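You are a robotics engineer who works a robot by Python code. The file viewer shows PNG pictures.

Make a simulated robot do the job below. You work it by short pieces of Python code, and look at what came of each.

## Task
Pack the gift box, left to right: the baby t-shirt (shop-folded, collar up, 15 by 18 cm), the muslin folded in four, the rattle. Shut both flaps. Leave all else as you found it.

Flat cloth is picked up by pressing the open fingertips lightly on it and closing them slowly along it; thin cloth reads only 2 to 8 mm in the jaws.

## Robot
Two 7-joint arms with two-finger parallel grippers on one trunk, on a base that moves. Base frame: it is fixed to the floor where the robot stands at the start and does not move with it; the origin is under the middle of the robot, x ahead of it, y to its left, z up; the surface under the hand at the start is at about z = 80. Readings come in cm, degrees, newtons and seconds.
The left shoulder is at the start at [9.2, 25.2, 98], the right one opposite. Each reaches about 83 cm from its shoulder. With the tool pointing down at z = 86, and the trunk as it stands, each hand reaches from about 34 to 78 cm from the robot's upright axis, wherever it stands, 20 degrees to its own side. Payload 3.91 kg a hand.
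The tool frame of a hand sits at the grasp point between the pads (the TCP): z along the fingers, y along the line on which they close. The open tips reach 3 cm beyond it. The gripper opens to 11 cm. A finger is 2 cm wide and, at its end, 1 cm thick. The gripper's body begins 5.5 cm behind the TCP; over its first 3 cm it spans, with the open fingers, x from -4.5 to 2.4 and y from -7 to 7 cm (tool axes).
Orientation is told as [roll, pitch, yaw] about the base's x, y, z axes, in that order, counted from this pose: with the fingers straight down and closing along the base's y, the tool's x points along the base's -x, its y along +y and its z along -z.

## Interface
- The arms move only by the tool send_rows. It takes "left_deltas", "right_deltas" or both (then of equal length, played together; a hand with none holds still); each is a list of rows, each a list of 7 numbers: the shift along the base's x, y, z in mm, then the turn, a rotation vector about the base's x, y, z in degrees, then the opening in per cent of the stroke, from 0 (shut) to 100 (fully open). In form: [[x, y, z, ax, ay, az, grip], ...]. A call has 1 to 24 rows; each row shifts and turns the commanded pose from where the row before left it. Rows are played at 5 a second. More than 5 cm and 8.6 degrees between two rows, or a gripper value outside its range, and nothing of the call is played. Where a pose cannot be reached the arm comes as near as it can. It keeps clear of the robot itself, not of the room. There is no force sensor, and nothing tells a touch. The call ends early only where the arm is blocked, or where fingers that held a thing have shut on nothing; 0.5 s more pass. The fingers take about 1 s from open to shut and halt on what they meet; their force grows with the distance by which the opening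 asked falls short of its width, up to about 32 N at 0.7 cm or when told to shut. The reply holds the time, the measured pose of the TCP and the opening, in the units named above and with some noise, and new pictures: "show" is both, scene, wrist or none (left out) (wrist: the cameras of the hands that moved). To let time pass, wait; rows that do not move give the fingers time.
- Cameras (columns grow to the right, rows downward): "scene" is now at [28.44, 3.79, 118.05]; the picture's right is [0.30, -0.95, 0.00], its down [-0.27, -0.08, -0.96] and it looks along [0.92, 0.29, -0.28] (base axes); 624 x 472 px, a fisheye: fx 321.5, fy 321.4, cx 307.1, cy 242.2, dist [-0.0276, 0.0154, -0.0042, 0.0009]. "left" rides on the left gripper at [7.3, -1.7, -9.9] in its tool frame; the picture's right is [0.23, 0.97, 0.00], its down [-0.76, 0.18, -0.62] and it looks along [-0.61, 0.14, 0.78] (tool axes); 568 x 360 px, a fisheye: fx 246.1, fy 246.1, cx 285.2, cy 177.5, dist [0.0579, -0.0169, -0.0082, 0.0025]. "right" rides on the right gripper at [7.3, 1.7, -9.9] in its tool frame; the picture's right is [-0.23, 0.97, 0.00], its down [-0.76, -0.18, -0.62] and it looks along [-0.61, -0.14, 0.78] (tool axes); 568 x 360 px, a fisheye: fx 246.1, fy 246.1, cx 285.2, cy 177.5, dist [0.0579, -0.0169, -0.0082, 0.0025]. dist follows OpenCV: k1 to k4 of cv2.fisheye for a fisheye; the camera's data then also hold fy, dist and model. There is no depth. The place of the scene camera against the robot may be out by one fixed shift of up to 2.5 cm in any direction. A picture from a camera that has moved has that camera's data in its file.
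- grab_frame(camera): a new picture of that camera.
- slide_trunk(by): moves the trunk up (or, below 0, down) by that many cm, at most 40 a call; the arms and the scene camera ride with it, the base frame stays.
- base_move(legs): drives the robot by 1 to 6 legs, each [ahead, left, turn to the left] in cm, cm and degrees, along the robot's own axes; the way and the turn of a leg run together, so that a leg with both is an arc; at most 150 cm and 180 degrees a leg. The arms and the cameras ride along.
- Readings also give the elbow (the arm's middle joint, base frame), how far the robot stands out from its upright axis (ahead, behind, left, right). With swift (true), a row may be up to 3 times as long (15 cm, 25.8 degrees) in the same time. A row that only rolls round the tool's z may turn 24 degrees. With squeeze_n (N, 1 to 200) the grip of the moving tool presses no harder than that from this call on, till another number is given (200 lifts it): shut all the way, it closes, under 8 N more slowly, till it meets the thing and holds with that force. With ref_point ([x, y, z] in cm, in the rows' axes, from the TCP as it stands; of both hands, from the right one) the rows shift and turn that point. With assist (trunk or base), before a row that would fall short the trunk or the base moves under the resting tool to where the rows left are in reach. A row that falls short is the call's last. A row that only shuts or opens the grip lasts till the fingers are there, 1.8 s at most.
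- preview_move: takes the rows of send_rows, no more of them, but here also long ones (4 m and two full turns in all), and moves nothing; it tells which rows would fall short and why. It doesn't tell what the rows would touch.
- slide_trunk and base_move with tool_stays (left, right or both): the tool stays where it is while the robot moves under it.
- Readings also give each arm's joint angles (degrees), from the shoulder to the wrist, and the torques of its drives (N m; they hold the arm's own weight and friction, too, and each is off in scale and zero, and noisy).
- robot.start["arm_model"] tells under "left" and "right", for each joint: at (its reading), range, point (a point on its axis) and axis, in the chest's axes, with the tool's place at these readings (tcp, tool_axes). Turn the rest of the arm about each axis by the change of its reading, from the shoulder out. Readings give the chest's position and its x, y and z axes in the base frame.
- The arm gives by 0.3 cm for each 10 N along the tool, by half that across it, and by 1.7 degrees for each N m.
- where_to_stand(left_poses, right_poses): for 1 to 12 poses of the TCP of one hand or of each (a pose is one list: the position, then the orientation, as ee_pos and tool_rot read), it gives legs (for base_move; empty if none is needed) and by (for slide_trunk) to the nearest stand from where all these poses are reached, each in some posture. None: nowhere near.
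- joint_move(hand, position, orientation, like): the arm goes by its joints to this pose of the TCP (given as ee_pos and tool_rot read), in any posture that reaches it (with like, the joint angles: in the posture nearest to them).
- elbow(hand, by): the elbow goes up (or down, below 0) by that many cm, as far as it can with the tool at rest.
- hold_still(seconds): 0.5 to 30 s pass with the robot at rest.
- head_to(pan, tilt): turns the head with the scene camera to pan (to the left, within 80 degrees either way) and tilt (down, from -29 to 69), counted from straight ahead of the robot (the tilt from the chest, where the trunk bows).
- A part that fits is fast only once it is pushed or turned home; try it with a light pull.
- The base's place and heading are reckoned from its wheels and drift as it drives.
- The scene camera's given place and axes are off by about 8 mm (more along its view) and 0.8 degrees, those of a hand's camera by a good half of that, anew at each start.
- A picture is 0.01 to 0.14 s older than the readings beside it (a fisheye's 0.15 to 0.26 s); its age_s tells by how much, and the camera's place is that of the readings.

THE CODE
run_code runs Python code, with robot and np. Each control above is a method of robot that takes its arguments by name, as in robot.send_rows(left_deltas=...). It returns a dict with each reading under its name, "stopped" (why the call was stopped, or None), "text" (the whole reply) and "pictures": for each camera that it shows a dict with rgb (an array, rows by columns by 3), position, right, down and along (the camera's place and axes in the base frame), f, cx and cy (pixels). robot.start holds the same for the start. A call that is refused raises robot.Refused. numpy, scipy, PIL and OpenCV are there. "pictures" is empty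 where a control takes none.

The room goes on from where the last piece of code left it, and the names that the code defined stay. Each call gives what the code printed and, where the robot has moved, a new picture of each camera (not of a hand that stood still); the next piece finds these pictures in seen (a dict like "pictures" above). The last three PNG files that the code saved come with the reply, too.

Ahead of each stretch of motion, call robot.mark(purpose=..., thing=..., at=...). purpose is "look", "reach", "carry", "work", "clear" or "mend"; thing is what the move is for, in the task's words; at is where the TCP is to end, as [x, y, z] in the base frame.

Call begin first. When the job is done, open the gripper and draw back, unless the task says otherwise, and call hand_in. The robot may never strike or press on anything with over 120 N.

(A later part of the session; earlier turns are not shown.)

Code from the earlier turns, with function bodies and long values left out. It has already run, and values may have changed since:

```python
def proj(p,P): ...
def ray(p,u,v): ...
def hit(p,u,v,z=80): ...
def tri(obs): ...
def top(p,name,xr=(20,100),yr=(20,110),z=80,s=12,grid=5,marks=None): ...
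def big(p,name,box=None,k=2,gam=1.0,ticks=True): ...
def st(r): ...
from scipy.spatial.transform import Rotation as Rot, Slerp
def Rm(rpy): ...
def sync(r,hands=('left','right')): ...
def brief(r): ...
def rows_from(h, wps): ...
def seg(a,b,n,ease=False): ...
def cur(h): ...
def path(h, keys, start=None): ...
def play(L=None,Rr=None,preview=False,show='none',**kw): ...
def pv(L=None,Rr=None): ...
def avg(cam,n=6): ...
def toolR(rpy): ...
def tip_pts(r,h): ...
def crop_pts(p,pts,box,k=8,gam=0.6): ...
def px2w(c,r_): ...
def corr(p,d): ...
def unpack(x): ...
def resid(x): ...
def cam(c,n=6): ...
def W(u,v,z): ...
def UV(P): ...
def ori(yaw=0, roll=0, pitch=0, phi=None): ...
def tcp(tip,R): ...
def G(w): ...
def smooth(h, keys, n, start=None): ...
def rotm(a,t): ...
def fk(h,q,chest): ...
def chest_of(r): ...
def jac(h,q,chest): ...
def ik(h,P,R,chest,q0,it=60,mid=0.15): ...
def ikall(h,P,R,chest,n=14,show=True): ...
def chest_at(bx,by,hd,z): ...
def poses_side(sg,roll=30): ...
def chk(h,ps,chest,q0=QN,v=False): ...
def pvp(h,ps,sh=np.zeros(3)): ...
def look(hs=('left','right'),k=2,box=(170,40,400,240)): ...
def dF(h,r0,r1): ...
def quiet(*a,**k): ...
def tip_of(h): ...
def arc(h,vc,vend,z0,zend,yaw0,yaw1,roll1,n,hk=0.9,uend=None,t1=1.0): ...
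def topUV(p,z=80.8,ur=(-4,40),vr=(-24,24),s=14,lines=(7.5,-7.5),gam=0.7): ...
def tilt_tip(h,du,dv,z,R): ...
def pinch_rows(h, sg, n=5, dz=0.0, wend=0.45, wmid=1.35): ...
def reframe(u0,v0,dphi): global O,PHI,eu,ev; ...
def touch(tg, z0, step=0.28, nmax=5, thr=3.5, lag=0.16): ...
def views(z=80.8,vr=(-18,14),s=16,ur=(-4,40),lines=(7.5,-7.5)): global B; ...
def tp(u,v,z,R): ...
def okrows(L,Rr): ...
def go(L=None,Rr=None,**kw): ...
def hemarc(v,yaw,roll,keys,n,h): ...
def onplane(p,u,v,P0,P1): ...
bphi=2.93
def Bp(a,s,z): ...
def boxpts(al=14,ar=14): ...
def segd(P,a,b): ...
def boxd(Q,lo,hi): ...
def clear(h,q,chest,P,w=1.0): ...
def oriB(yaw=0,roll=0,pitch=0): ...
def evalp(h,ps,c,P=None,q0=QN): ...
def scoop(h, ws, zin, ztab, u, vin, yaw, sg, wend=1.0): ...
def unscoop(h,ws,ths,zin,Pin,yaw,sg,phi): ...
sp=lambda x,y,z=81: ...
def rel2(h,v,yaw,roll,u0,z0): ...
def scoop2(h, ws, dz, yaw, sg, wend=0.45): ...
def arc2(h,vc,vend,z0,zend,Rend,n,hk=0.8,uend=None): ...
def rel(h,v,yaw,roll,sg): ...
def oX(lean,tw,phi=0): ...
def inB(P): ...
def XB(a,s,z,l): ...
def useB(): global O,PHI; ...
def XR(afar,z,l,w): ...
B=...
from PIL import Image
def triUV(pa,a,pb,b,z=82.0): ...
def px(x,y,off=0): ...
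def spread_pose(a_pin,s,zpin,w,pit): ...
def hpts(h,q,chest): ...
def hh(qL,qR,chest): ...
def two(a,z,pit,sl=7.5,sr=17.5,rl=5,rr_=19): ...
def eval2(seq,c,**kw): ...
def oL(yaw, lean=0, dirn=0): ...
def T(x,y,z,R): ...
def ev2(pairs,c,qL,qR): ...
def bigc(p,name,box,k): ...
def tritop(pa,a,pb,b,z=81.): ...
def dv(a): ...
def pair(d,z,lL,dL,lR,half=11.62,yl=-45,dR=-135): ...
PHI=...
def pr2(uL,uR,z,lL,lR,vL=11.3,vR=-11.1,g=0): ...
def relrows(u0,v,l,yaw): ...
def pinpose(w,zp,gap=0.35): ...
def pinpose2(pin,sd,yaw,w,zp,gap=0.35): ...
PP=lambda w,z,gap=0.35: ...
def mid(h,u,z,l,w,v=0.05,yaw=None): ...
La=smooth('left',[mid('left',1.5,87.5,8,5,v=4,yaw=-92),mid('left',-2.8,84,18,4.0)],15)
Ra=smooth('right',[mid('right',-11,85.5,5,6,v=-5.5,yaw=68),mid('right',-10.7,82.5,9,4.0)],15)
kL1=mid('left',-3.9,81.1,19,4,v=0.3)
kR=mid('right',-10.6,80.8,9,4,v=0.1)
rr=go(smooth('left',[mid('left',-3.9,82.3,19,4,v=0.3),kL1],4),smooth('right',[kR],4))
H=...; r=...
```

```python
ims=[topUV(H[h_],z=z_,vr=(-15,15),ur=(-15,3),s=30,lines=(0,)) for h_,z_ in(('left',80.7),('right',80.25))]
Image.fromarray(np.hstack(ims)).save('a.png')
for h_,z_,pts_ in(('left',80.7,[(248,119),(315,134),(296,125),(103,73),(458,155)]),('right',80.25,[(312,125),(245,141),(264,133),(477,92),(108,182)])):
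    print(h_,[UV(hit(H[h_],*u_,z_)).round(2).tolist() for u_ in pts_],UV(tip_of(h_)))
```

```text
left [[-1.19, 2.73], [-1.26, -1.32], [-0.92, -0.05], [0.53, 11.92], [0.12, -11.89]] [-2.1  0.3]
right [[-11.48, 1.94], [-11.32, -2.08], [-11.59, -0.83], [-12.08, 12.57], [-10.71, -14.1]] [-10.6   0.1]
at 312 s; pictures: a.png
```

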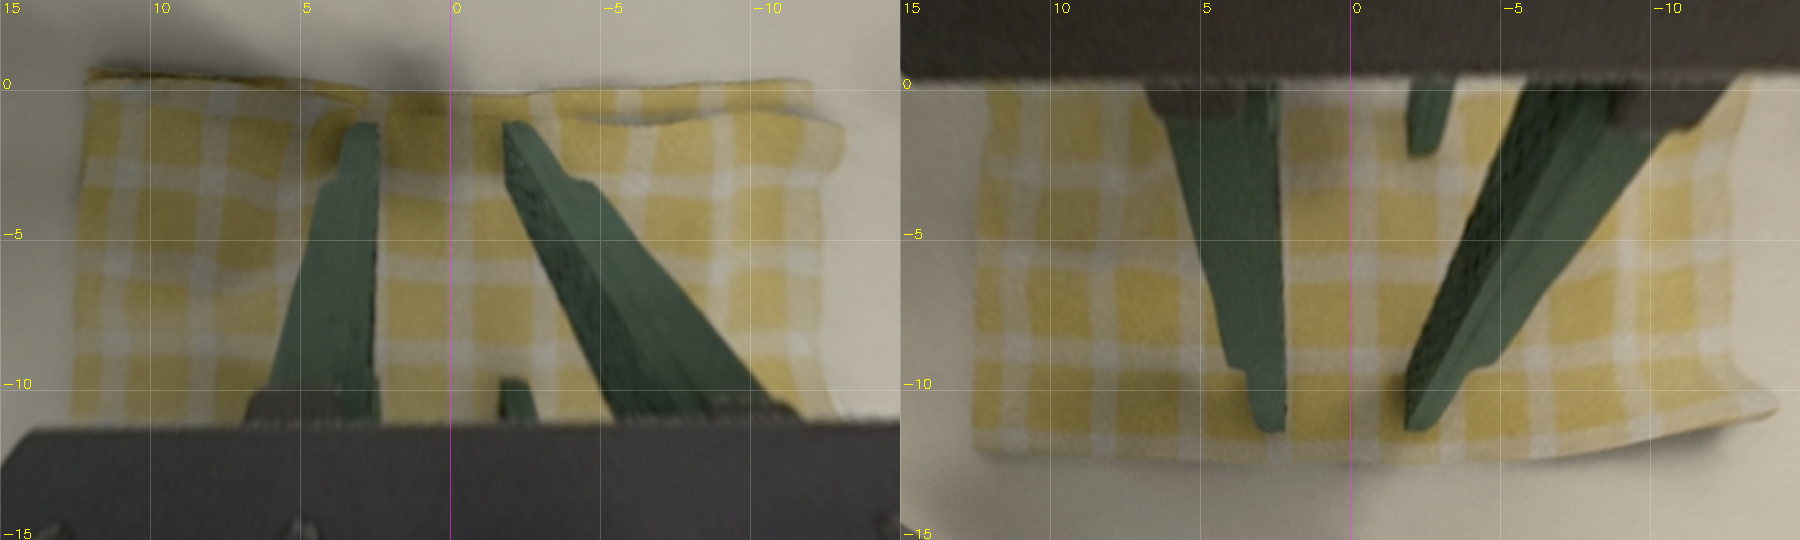

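```python
def closing(h,dz):
    p_,R_,g_=cur(h); p_=p_+[0,0,dz]
    return [(p_+[0,0,0.002*i],R_,G(w_)) for i,w_ in enumerate([3.4,2.8,2.25,1.75,1.35,0,0,0])]
robot.mark(purpose='work',thing='muslin',at=(cur('right')[0]+[0,0,4]).tolist())
r=play(closing('left',-0.12),closing('right',0.1))
H1=np.hstack([bigc(cam(h_,3),None,(130,40,450,230),3) for h_ in('left','right')])
r=play(smooth('left',[(cur('left')[0]+[0,0,4.5],cur('left')[1],0)],5),smooth('right',[(cur('right')[0]+[0,0,4.7],cur('right')[1],0)],5))
Image.fromarray(np.vstack([H1,np.hstack([bigc(cam(h_,4),None,(130,40,450,230),3) for h_ in('left','right')])])).save('h.png')
```

```text
t 320.2 stopped None {'robot x, y, heading': [9.41, 80.17, -1.1], 'chest position': [13.44, 80.28, 116.29], 'head pan, tilt': [-9.9, 61.9]}
  left [48.99, 77.61, 83.89] [0.3, -9.1, -141.3] w 0.75 q [99.2, 14.2, -94.3, 100.1, 80.5, -79.2, -53.8] elb [47.61, 110.01, 106.19]
  right [41.7, 71.68, 83.34] [-0.2, -9.2, 39.1] w 0.5 q [106.6, 29.7, -110.3, 131.9, 58.9, -73.8, 67.9] elb [44.31, 40.42, 109.9]
  * left joints allow a turn about the tool's z of [120.0, -230.0]
  * right joints allow a turn about the tool's z of [140.0, -270.0]
t 321.6 stopped None {'robot x, y, heading': [9.41, 80.17, -1.1], 'chest position': [13.48, 80.27, 116.31], 'head pan, tilt': [-9.9, 61.9]}
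  left [48.87, 77.64, 88.05] [0.3, -9.1, -141.2] w 0.55 q [102.4, 14.7, -91.1, 102.9, 84.1, -82.7, -51.9] elb [48.1, 110.29, 108.21]
  right [41.64, 71.71, 87.88] [-0.1, -9.2, 39.0] w 0.5 q [111.8, 30.4, -106.2, 135.4, 66.4, -76.1, 68.3] elb [44.5, 40.0, 112.89]
  * left joints allow a turn about the tool's z of [120.0, -230.0]
  * right joints allow a turn about the tool's z of [120.0, -270.0]
at 322 s; pictures: scene, right, left, h.png
```

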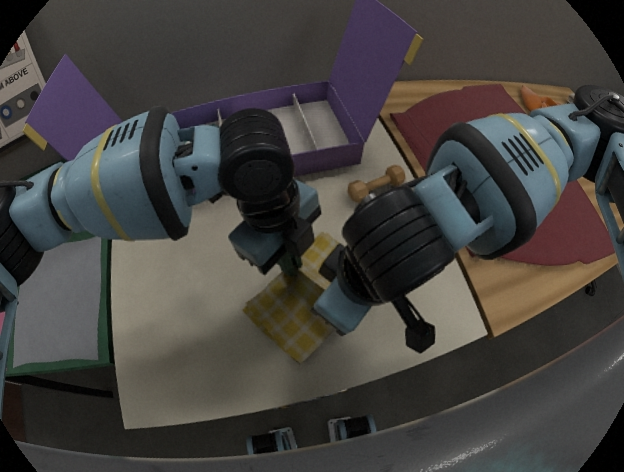

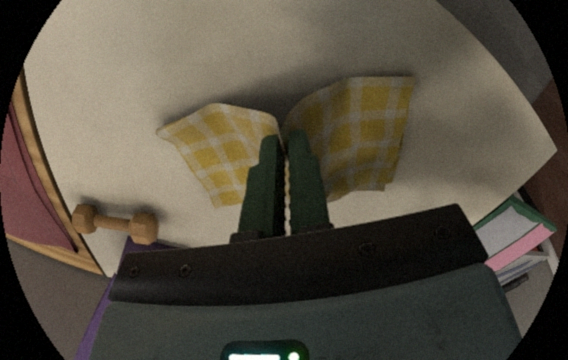

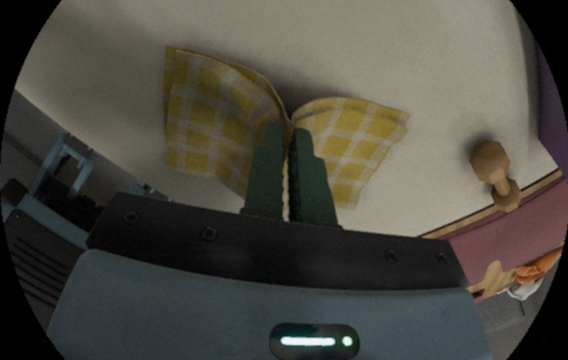

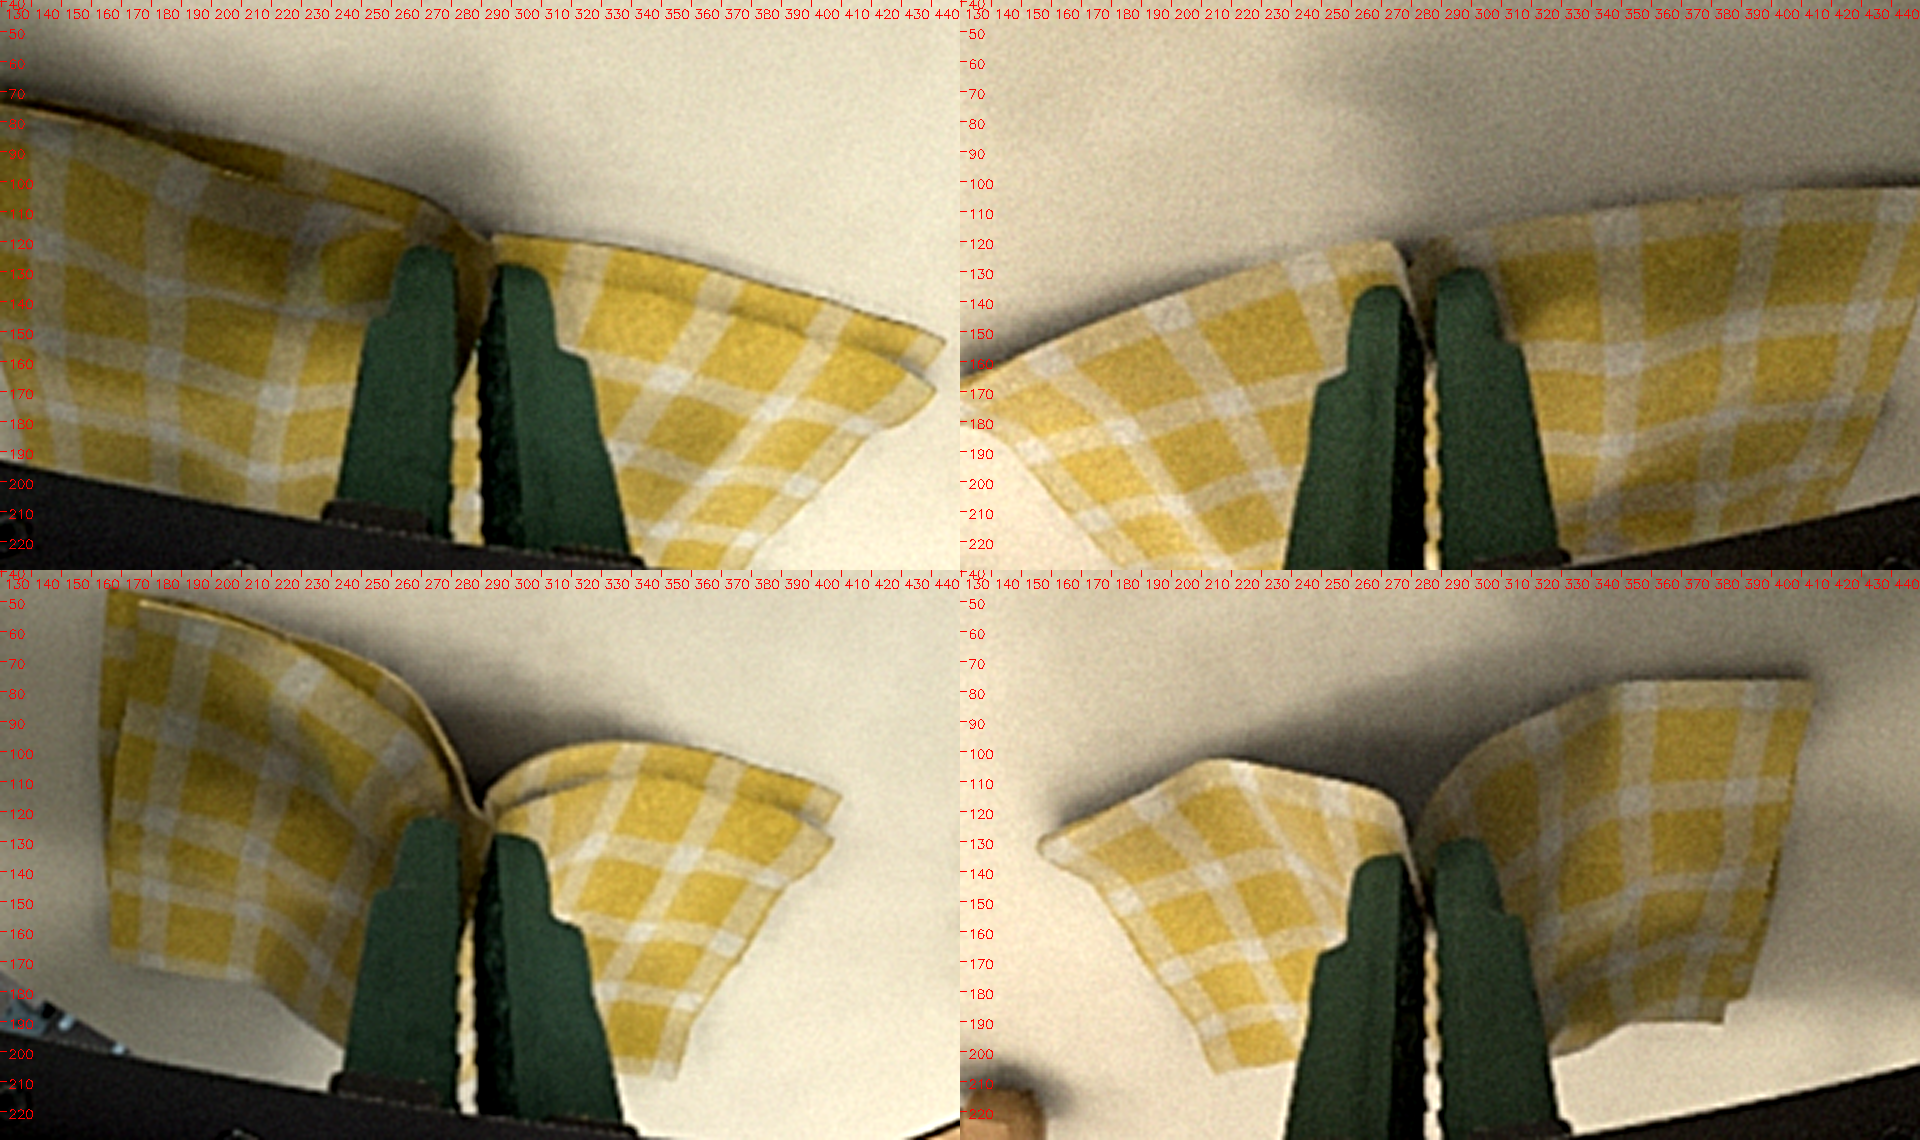

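```python
G0={h_:cur(h_) for h_ in('left','right')}; C0=(tip_of('left')+tip_of('right'))/2; TH0=PHI
def rigid(c,th,pit,g=0):
    Q=Rot.from_euler('z',th-90,degrees=True)*Rot.from_euler('y',pit,degrees=True)*Rot.from_euler('z',90-TH0,degrees=True)
    return tuple((np.array(c,float)+Q.apply(G0[h_][0]-C0),Q*G0[h_][1],g) for h_ in('left','right'))
def rpath(keys,n,start):
    # keys of (x,y,z,th,pit), splined as one rigid body
    from scipy.interpolate import PchipInterpolator
    K=np.array([start]+keys,float); d=np.linalg.norm(np.diff(K[:,:3],axis=0),axis=1); a=np.linalg.norm(np.diff(K[:,3:],axis=0),axis=1)*0.4
    t=np.r_[0,np.cumsum(np.maximum(np.maximum(d,a),.3))]; f=PchipInterpolator(t/t[-1],K); out=[]
    for i in range(1,n+1):
        s=i/n; k=f(min(1,0.6*s+0.4*(3*s*s-2*s**3))); out.append(rigid(k[:3],k[3],k[4]))
    return [o_[0] for o_ in out],[o_[1] for o_ in out]
TB=90+bphi if bphi>1 else 90+np.degrees(bphi); print(TB,bphi)
st0=[*C0,TH0,0]
st1=[*Bp(-9,30.7,99.5),TB,-12]
La,Ra=rpath([[C0[0]+1.5,C0[1]+0.3,92.5,TH0+12,0],st1],16,st0)
ch=chest_of(r)
later=[rigid(Bp(a_,30.7,z_),TB,p_) for a_,z_,p_ in[(10,99.5,-28),(20,97,-38),(20,92,-38),(13,86.5,-33),(8.5,83.3,-30)]]
ev2([(a[:2],b[:2]) for a,b in list(zip(La,Ra))[3::3]+later],ch,r['left_joint angles'],r['right_joint angles'])
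robot.mark(purpose='carry',thing='muslin',at=later[-1][1][0].tolist())
rr=go(La,Ra)
if rr:
    r=rr; H={h_:cam(h_,6) for h_ in('left','right')}; S=cam('scene',8)
    Image.fromarray(np.hstack([bigc(H[h_],None,(130,0,450,230),3) for h_ in('left','right')])).save('h.png')
    bigc(S,'s.png',(200,90,380,260),5)
```

```text
92.93 2.93
L 0.0 29 ('up', np.float64(11.3)) R 0.0 8 ('fore', np.float64(21.7)) hh 2.3 [108.  16. -88. 106.  90. -86. -43.] [ 119.   33. -101.  135.   79.  -76.   56.]
L 0.0 29 ('up', np.float64(11.8)) R 0.0 12 ('fore', np.float64(21.4)) hh 2.3 [113.  18. -86. 106.  94. -86. -34.] [124.  34. -98. 131.  87. -76.  39.]
L 0.0 29 ('up', np.float64(12.6)) R 0.0 20 ('body', np.float64(18.5)) hh 2.3 [116.  20. -85. 106.  93. -85. -24.] [126.  34. -96. 123.  92. -78.  18.]
L 0.0 30 ('up', np.float64(13.3)) R 0.0 30 ('body', np.float64(15.7)) hh 2.3 [119.  21. -85. 104.  89. -84. -15.] [127.  32. -95. 113.  92. -78.  -3.]
L 0.0 31 ('up', np.float64(13.5)) R 0.0 38 ('cam', np.float64(13.1)) hh 2.3 [120.  20. -87. 101.  84. -84.  -6.] [126.  31. -94. 104.  91. -76. -21.]
L 0.0 33 ('fore', np.float64(12.6)) R 0.0 39 ('cam', np.float64(6.9)) hh 2.3 [118.  11. -89.  66.  73. -70. -30.] [121.  16. -94.  66.  82. -64. -43.]
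L 0.0 20 ('fing', np.float64(10.4)) R 0.0 22 ('cam', np.float64(6.0)) hh 2.3 [114.  -3. -89.  31.  70. -54. -49.] [114.  -1. -91.  28.  82. -50. -65.]
L 0.0 18 ('fing', np.float64(6.1)) R 0.0 20 ('cam', np.float64(4.7)) hh 2.3 [109.  -4. -90.  28.  69. -50. -49.] [109.  -3. -92.  24.  82. -46. -68.]
L 0.0 30 ('fing', np.float64(4.0)) R 0.0 34 ('cam', np.float64(3.6)) hh 2.3 [107.   7. -97.  57.  63. -54. -28.] [ 110.   12. -102.   57.   74.  -46.  -42.]
L 0.0 34 ('body', np.float64(1.5)) R 0.0 39 ('body', np.float64(1.2)) hh 2.3 [106.  11. -99.  67.  60. -56. -20.] [ 109.   16. -105.   68.   70.  -47.  -33.]
t 325.3 stopped None {'robot x, y, heading': [9.41, 80.17, -1.1], 'chest position': [13.45, 80.31, 116.45], 'head pan, tilt': [-9.9, 61.9]}
  left [59.56, 80.89, 102.48] [12.4, -9.0, -89.2] w 0.53 q [116.4, 20.3, -83.0, 100.8, 81.6, -86.7, -6.6] elb [48.19, 113.5, 116.8]
  right [60.28, 71.51, 102.27] [-12.1, -8.9, 94.8] w 0.47 q [124.5, 30.6, -93.4, 104.0, 90.5, -76.7, -21.1] elb [44.22, 40.01, 120.52]
  * left joints allow a turn about the tool's z of [160.0, -180.0]
  * right joints allow a turn about the tool's z of [190.0, -150.0]
at 326 s; pictures: scene, right, left, h.png, s.png
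```

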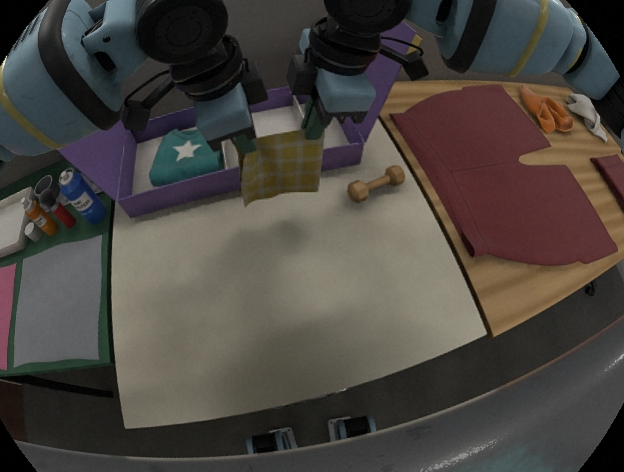

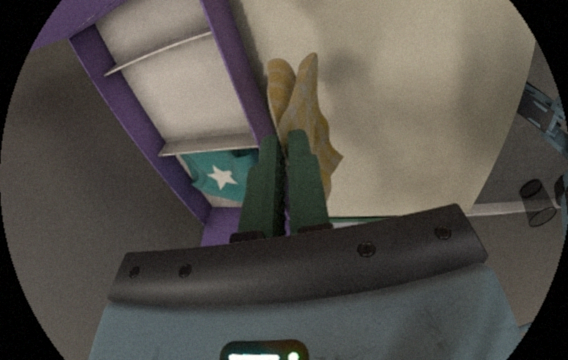

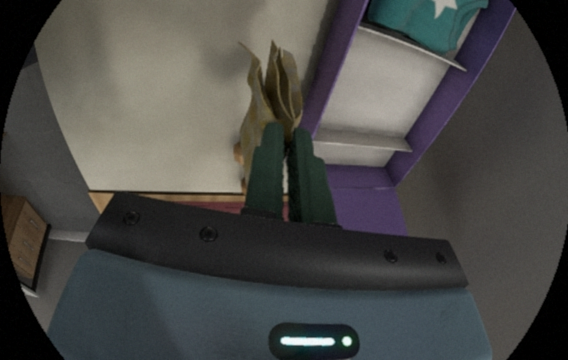

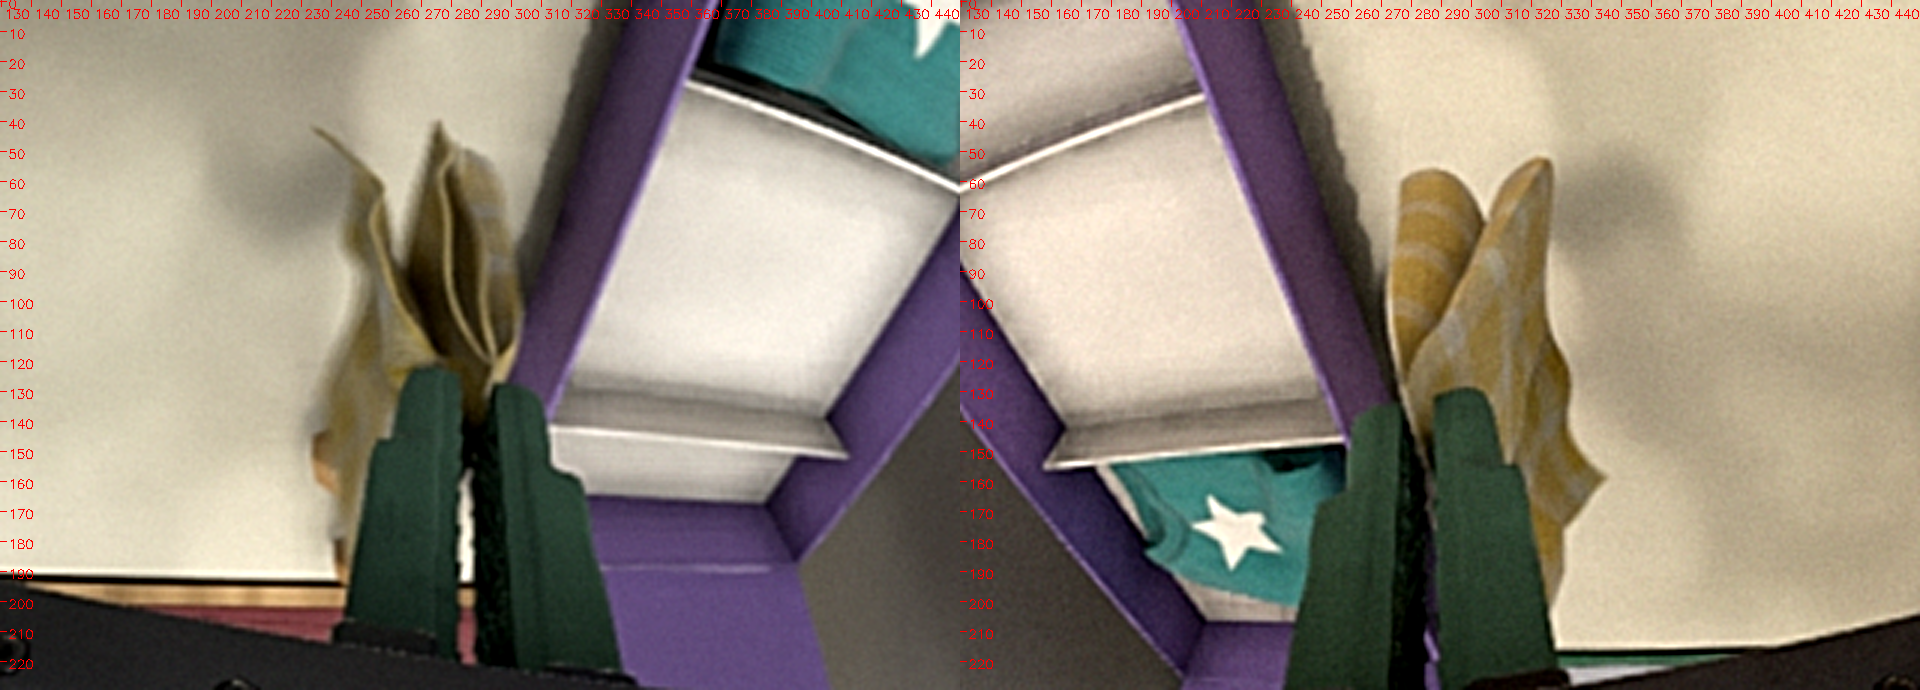

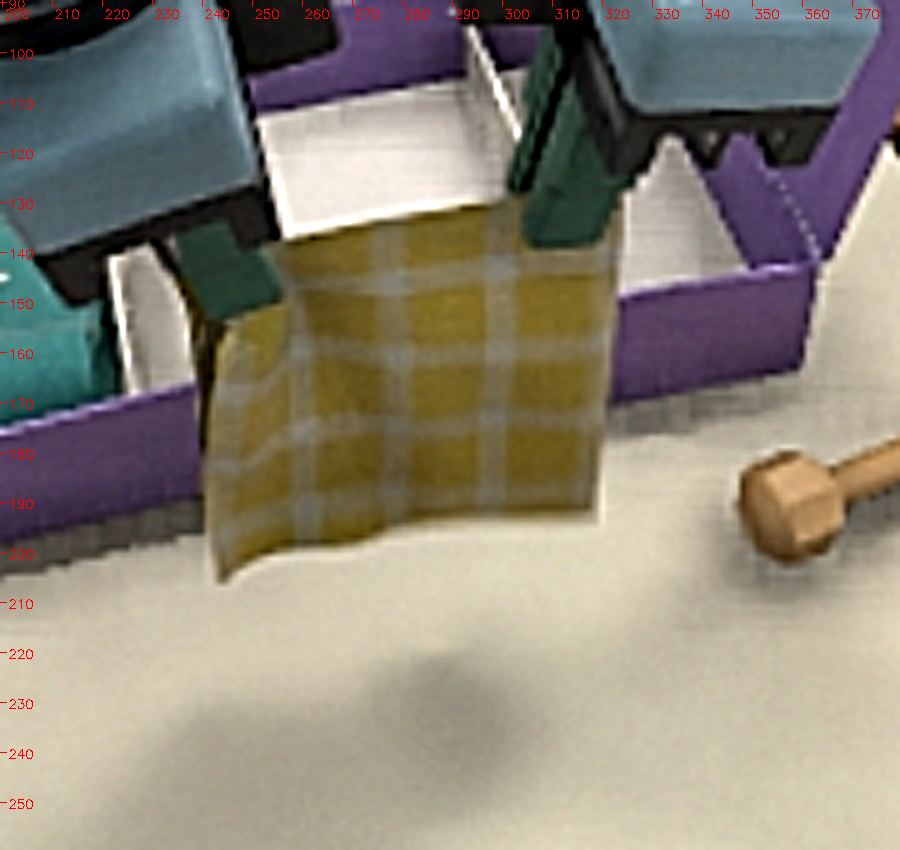

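```python
print(tri([(S,242.5,206),(H['left'],229,42)]),tri([(S,319,194),(H['right'],319,53)]))
ks=[[*Bp(a_,30.6,z_),TB,p_] for a_,z_,p_ in[(8,99.3,-26),(18,96.5,-37),(19.6,92.6,-39)]]
La,Ra=rpath(ks,13,st1)
ks2=[[*Bp(a_,30.6,z_),TB,p_] for a_,z_,p_ in[(17.8,90.7,-40),(15.3,89.1,-41),(12.6,87.2,-43),(10,85.3,-45)]]
Lb,Rb=rpath(ks2,11,ks[-1])
ev2([(a[:2],b[:2]) for a,b in list(zip(La+Lb,Ra+Rb))[2::3]],ch,r['left_joint angles'],r['right_joint angles'])
rr=go(La,Ra)
if rr:
    H0={h_:cam(h_,3) for h_ in('left','right')}
    r=go(Lb,Rb); H={h_:cam(h_,6) for h_ in('left','right')}; S=cam('scene',8)
    Image.fromarray(np.vstack([np.hstack([bigc(H_[h_],None,(130,0,450,230),3) for h_ in('left','right')]) for H_ in(H0,H)])).save('h.png')
```

```text
(array([56.62, 82.58, 90.49]), array([0.15, 0.15])) (array([59.1, 70.8, 87.3]), array([0.4, 0.4]))
L 0.0 31 ('up', np.float64(12.5)) R 0.0 40 ('cam', np.float64(9.4)) hh 2.3 [117.  18. -84.  90.  78. -84. -15.] [124.  27. -94.  93.  87. -74. -28.]
L 0.0 37 ('fore', np.float64(12.2)) R 0.0 43 ('cam', np.float64(7.0)) hh 2.3 [116.  14. -85.  76.  72. -77. -25.] [122.  20. -94.  77.  83. -68. -37.]
L 0.0 30 ('fore', np.float64(12.3)) R 0.0 34 ('cam', np.float64(6.6)) hh 2.3 [114.   7. -86.  55.  67. -66. -36.] [118.  11. -94.  55.  79. -58. -49.]
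L 0.0 23 ('fing', np.float64(8.6)) R 0.0 25 ('cam', np.float64(5.5)) hh 2.3 [110.   0. -88.  39.  64. -54. -43.] [112.   3. -93.  36.  78. -48. -59.]
L 0.0 25 ('fing', np.float64(6.5)) R 0.0 28 ('cam', np.float64(4.7)) hh 2.3 [108.   2. -90.  43.  60. -51. -38.] [110.   5. -95.  41.  74. -44. -53.]
L 0.0 30 ('fing', np.float64(5.3)) R 0.0 34 ('cam', np.float64(4.1)) hh 2.3 [107.   8. -94.  57.  52. -52. -25.] [ 110.   12. -100.   57.   65.  -43.  -38.]
L 0.0 34 ('body', np.float64(2.5)) R 0.0 39 ('body', np.float64(2.7)) hh 2.3 [105.  12. -97.  69.  43. -54. -14.] [ 109.   17. -104.   70.   53.  -42.  -23.]
L 0.0 36 ('body', np.float64(0.6)) R 0.0 42 ('body', np.float64(0.3)) hh 2.3 [103.  14. -98.  75.  36. -56.  -7.] [ 108.   20. -105.   77.   43.  -43.  -14.]
t 329.9 stopped None {'robot x, y, heading': [9.41, 80.17, -1.1], 'chest position': [13.49, 80.3, 116.35], 'head pan, tilt': [-9.9, 61.9]}
  left [86.86, 82.34, 94.87] [39.5, -6.9, -92.8] w 0.5 q [108.0, -1.5, -86.0, 34.6, 61.4, -51.6, -45.0] elb [48.69, 100.89, 111.7]
  right [87.6, 73.05, 94.87] [-39.2, -7.0, 98.7] w 0.45 q [109.8, 0.9, -91.5, 31.8, 77.5, -46.2, -61.5] elb [48.0, 56.8, 112.38]
  * left joints allow a turn about the tool's z of [130.0, -230.0]
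  * right joints allow a turn about the tool's z of [230.0, -110.0]
t 332.8 stopped None {'robot x, y, heading': [9.41, 80.17, -1.1], 'chest position': [13.49, 80.27, 116.39], 'head pan, tilt': [-9.9, 61.9]}
  left [77.14, 81.83, 87.39] [45.3, -6.7, -93.4] w 0.5 q [102.9, 13.7, -98.0, 75.0, 36.3, -55.4, -6.8] elb [48.09, 109.8, 108.2]
  right [77.81, 72.46, 87.46] [-45.2, -6.6, 99.3] w 0.45 q [106.9, 19.8, -103.8, 76.8, 42.9, -43.7, -14.8] elb [46.4, 45.8, 110.31]
  * left joints allow a turn about the tool's z of [200.0, -240.0]
  * right joints allow a turn about the tool's z of [260.0, -190.0]
at 333 s; pictures: scene, right, left, h.png
```

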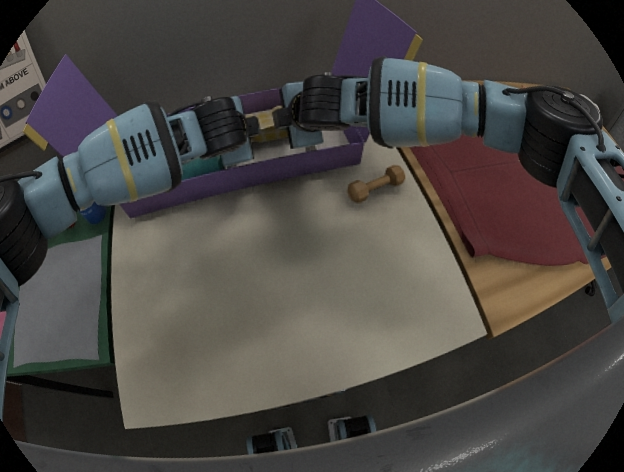

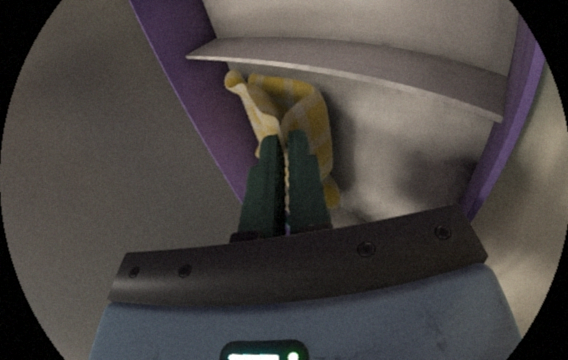

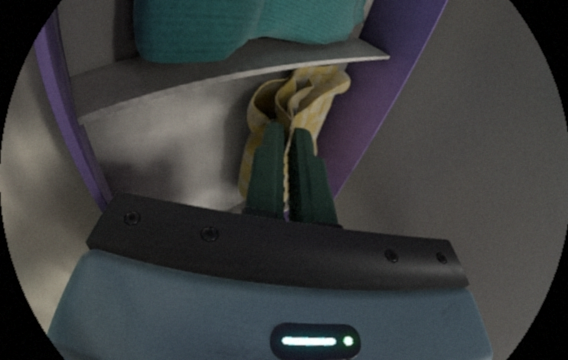

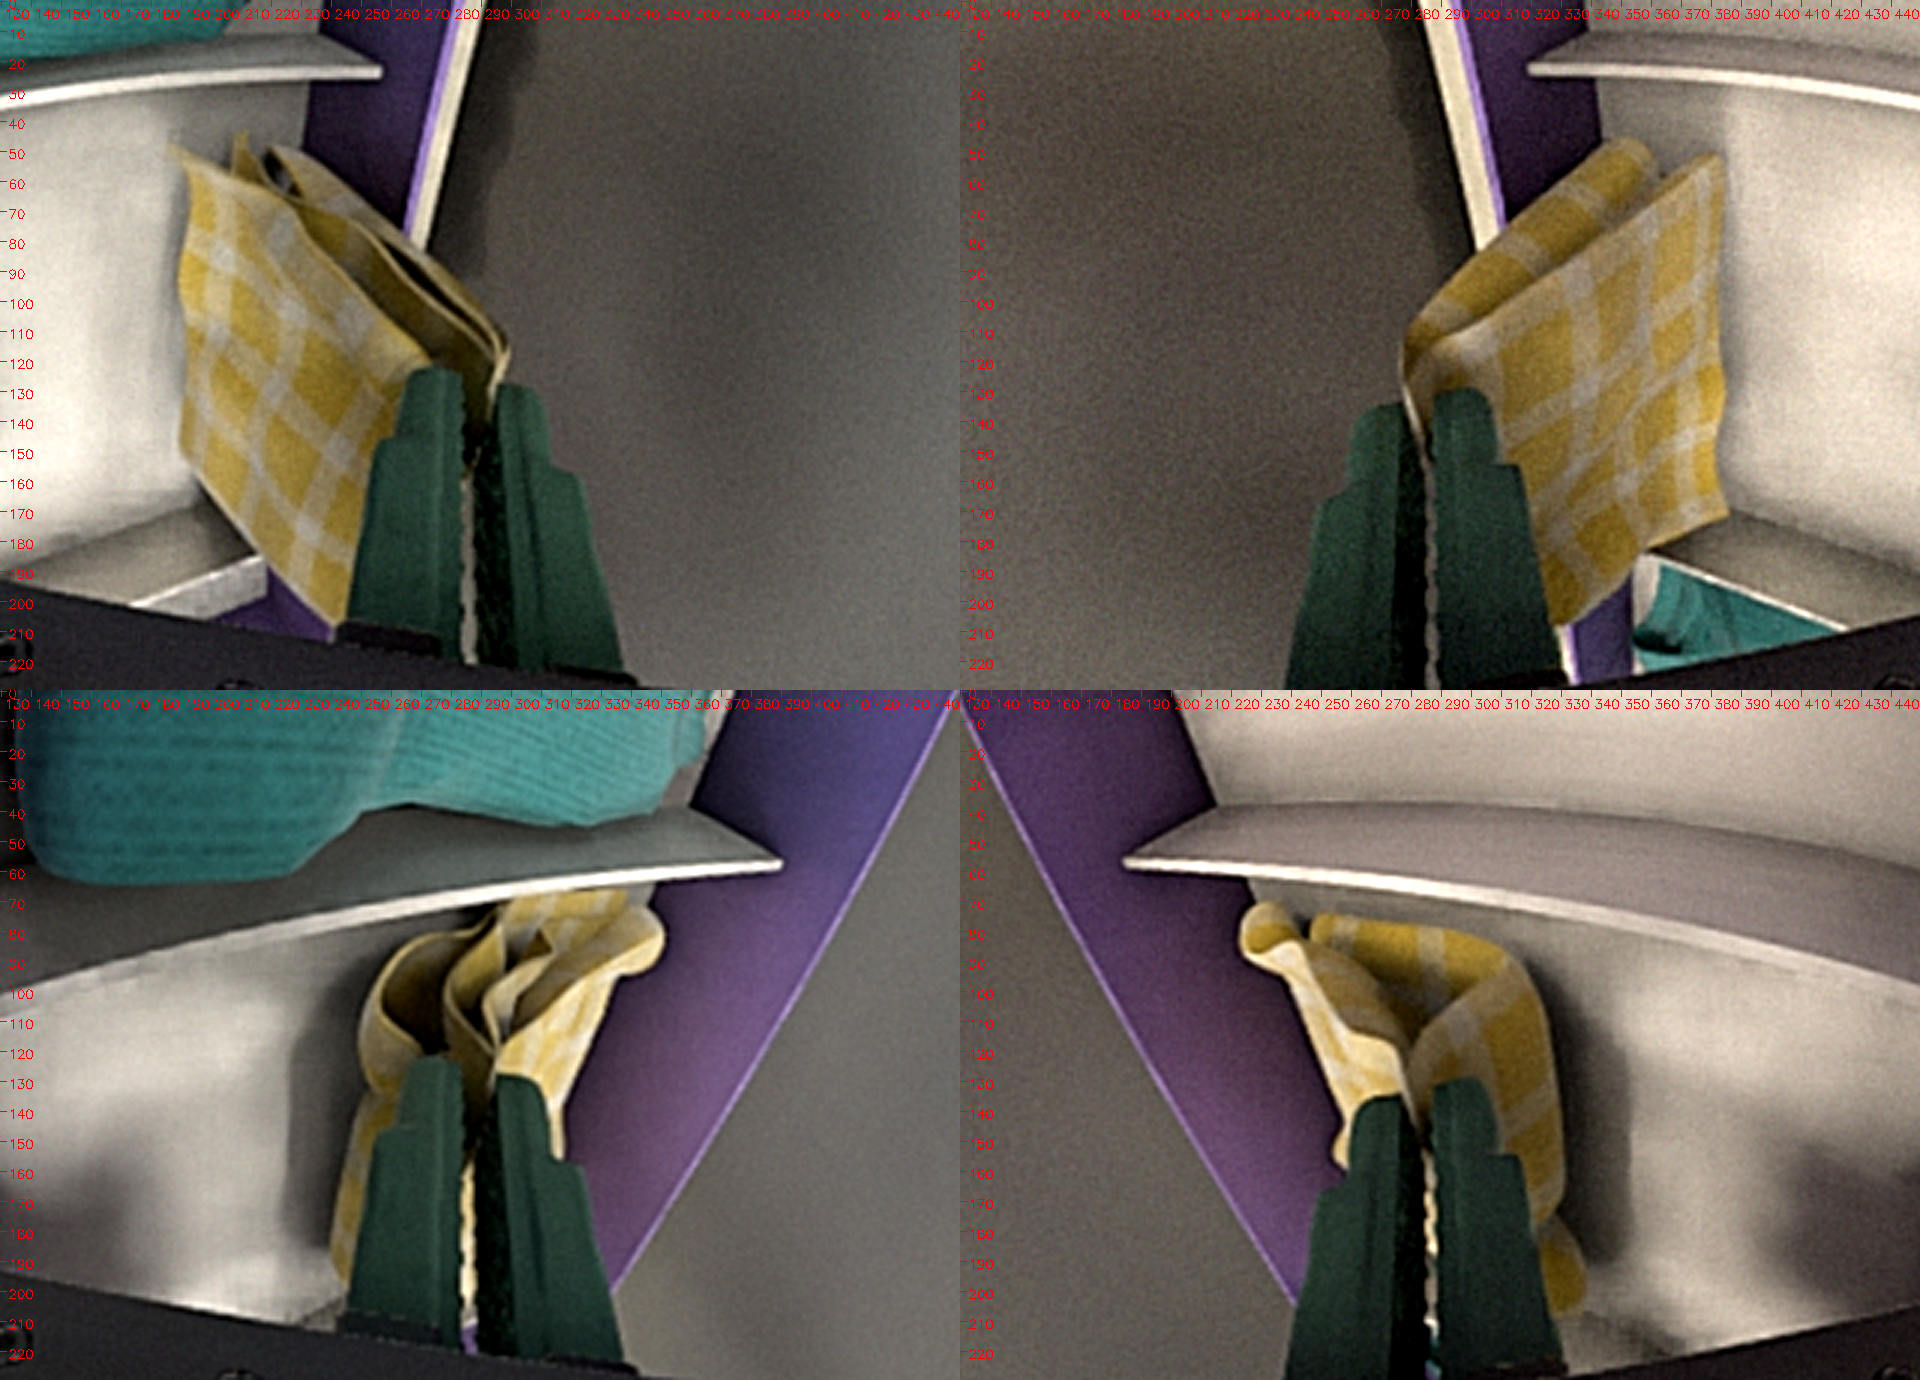

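```python
useB()
H={h_:cam(h_,12) for h_ in('left','right')}; S=cam('scene',16)
Image.fromarray(np.hstack([bigc(H['left'],None,(225,55,365,215),6),bigc(H['right'],None,(210,55,350,215),6)])).save('h.png')
for u_ in[(226,75),(245,78),(305,88),(332,195)]: print(u_,[inB(hit(H['right'],*u_,z_)) for z_ in(80.5,81.5,82.5)])
for u_ in[(337,67),(349,82),(292,75),(247,115)]: print(u_,[inB(hit(H['left'],*u_,z_)) for z_ in(80.5,81.5,82.5)])
bigc(S,'s.png',(215,85,320,165),9)
```

```text
(226, 75) [array([22.4, 35.4, 80.5]), array([20.6, 36.2, 81.5]), array([18.7, 36.9, 82.5])]
(245, 78) [array([19.3, 35.4, 80.5]), array([17.7, 36.2, 81.5]), array([16.1, 36.9, 82.5])]
(305, 88) [array([12.1, 35.6, 80.5]), array([11.2, 36.4, 81.5]), array([10.2, 37.1, 82.5])]
(332, 195) [array([11.2, 23.6, 80.5]), array([10.3, 25.4, 81.5]), array([ 9.4, 27.1, 82.5])]
(337, 67) [array([20.6, 25. , 80.5]), array([18.9, 24.3, 81.5]), array([17.2, 23.6, 82.5])]
(349, 82) [array([24.3, 27.1, 80.5]), array([22.2, 26.3, 81.5]), array([20.2, 25.4, 82.5])]
(292, 75) [array([14.6, 25.1, 80.5]), array([13.4, 24.4, 81.5]), array([12.2, 23.7, 82.5])]
(247, 115) [array([10.7, 27.8, 80.5]), array([ 9.8, 26.9, 81.5]), array([ 9. , 26. , 82.5])]
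at 333 s; pictures: h.png, s.png
```

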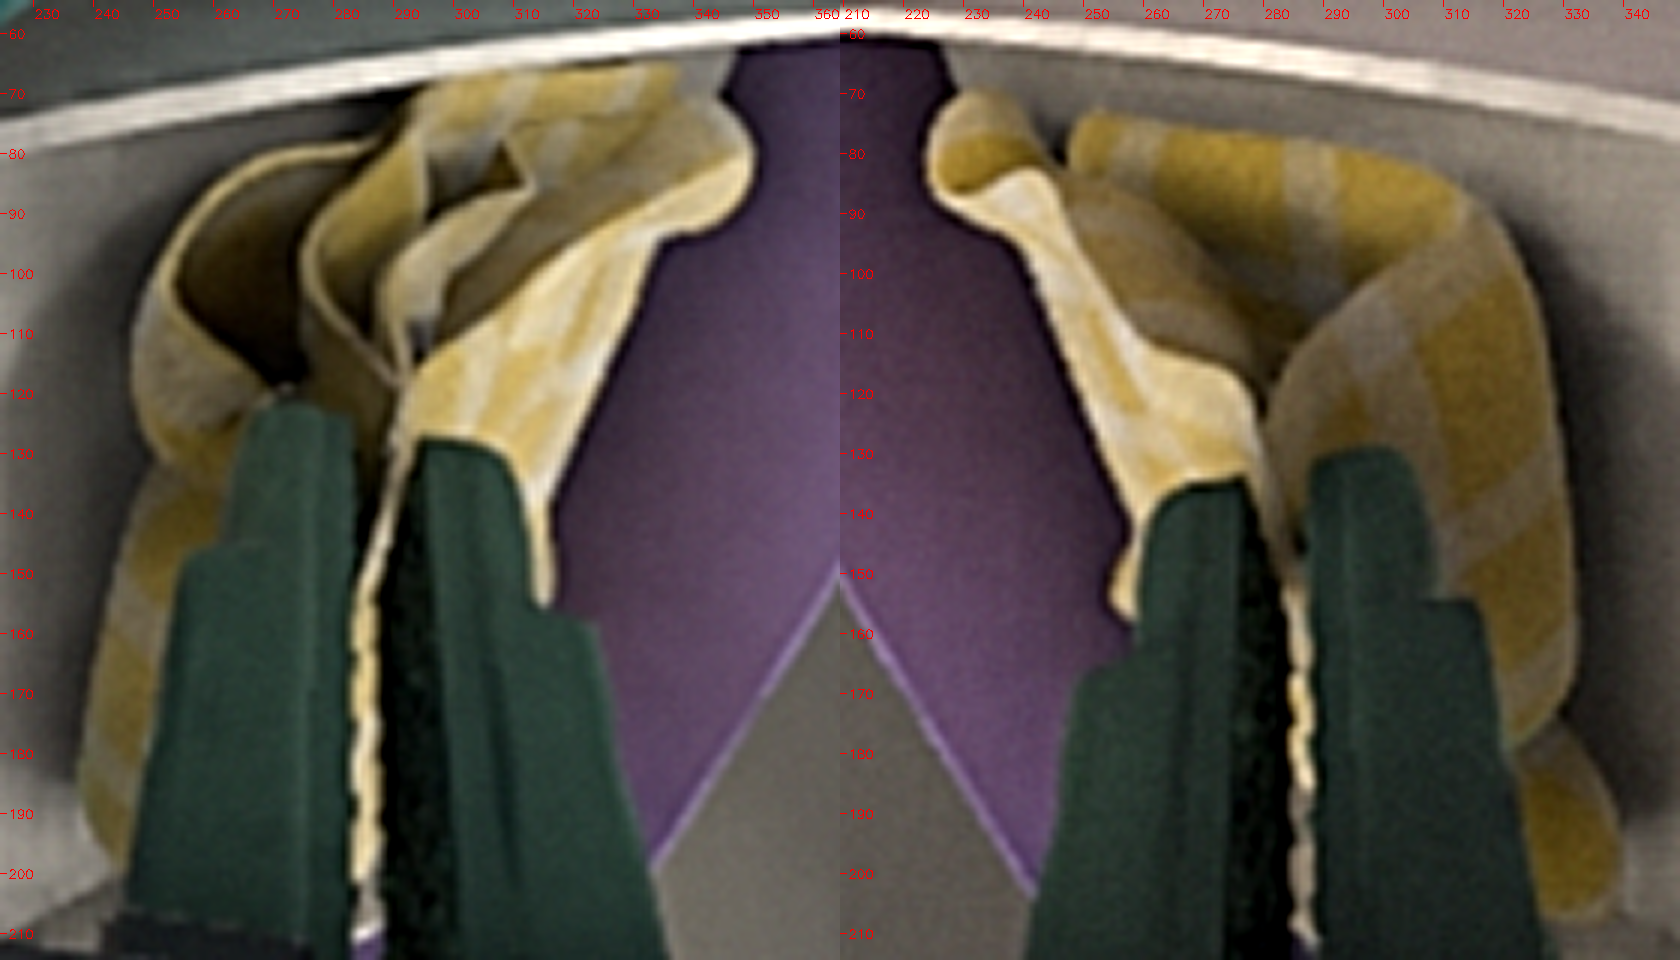

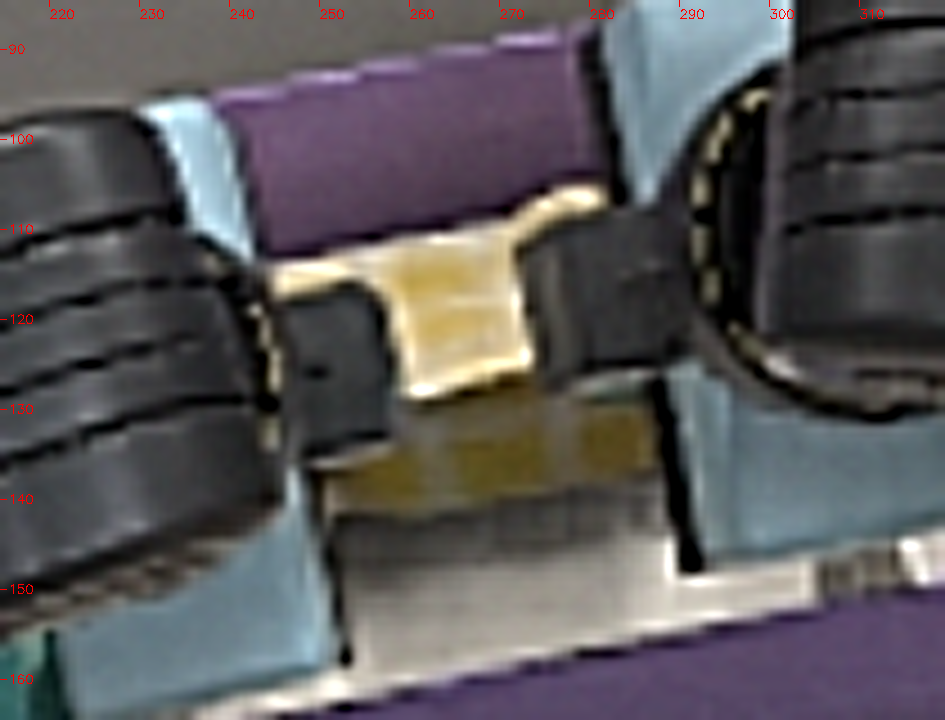

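```python
ks3=[[*Bp(a_,30.6,z_),TB,p_] for a_,z_,p_ in[(8.3,84.8,-46),(6.6,83.5,-48)]]
Lb,Rb=rpath(ks3,6,ks2[-1])
ev2([(a[:2],b[:2]) for a,b in list(zip(Lb,Rb))],ch,r['left_joint angles'],r['right_joint angles'])
robot.mark(purpose='carry',thing='muslin',at=Rb[-1][0].tolist())
rr=go(Lb,Rb)
if rr:
    r=rr; H={h_:cam(h_,10) for h_ in('left','right')}
    Image.fromarray(np.hstack([bigc(H['left'],None,(225,55,385,215),5),bigc(H['right'],None,(190,55,350,215),5)])).save('h.png')
```

```text
L 0.0 37 ('body', np.float64(0.9)) R 0.0 43 ('body', np.float64(0.5)) hh 2.3 [103.  14. -98.  77.  35. -57.  -6.] [ 107.   20. -104.   78.   41.  -44.  -13.]
L 0.0 37 ('body', np.float64(1.1)) R 0.0 43 ('body', np.float64(0.8)) hh 2.3 [103.  15. -99.  79.  34. -57.  -4.] [ 106.   21. -104.   80.   39.  -45.  -12.]
L 0.0 38 ('body', np.float64(1.4)) R 0.0 43 ('body', np.float64(1.1)) hh 2.3 [102.  15. -99.  81.  32. -58.  -3.] [ 106.   22. -104.   82.   37.  -46.  -10.]
L 0.0 38 ('body', np.float64(1.5)) R 0.0 43 ('body', np.float64(1.2)) hh 2.3 [102.  16. -99.  82.  30. -59.  -1.] [ 105.   23. -104.   84.   34.  -47.   -8.]
L 0.0 38 ('fing', np.float64(1.0)) R 0.0 43 ('fing', np.float64(1.2)) hh 2.3 [ 101.   16. -100.   83.   28.  -60.    1.] [ 104.   23. -104.   85.   31.  -47.   -6.]
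L 0.0 39 ('fing', np.float64(0.4)) R 0.0 43 ('fing', np.float64(0.6)) hh 2.3 [ 100.   16. -100.   84.   26.  -60.    2.] [ 103.   24. -104.   86.   29.  -48.   -5.]
t 334.6 stopped None {'robot x, y, heading': [9.41, 80.17, -1.1], 'chest position': [13.48, 80.29, 116.38], 'head pan, tilt': [-9.9, 61.9]}
  left [73.64, 81.69, 85.41] [48.2, -6.2, -93.8] w 0.5 q [99.8, 16.0, -99.2, 83.5, 26.4, -59.6, 1.0] elb [47.49, 111.1, 106.49]
  right [74.32, 72.27, 85.53] [-48.2, -6.1, 99.7] w 0.45 q [103.1, 23.6, -103.2, 86.1, 29.8, -47.6, -5.5] elb [45.3, 43.8, 108.29]
  * left joints allow a turn about the tool's z of [210.0, -240.0]
  * right joints allow a turn about the tool's z of [260.0, -210.0]
at 335 s; pictures: scene, right, left, h.png
```

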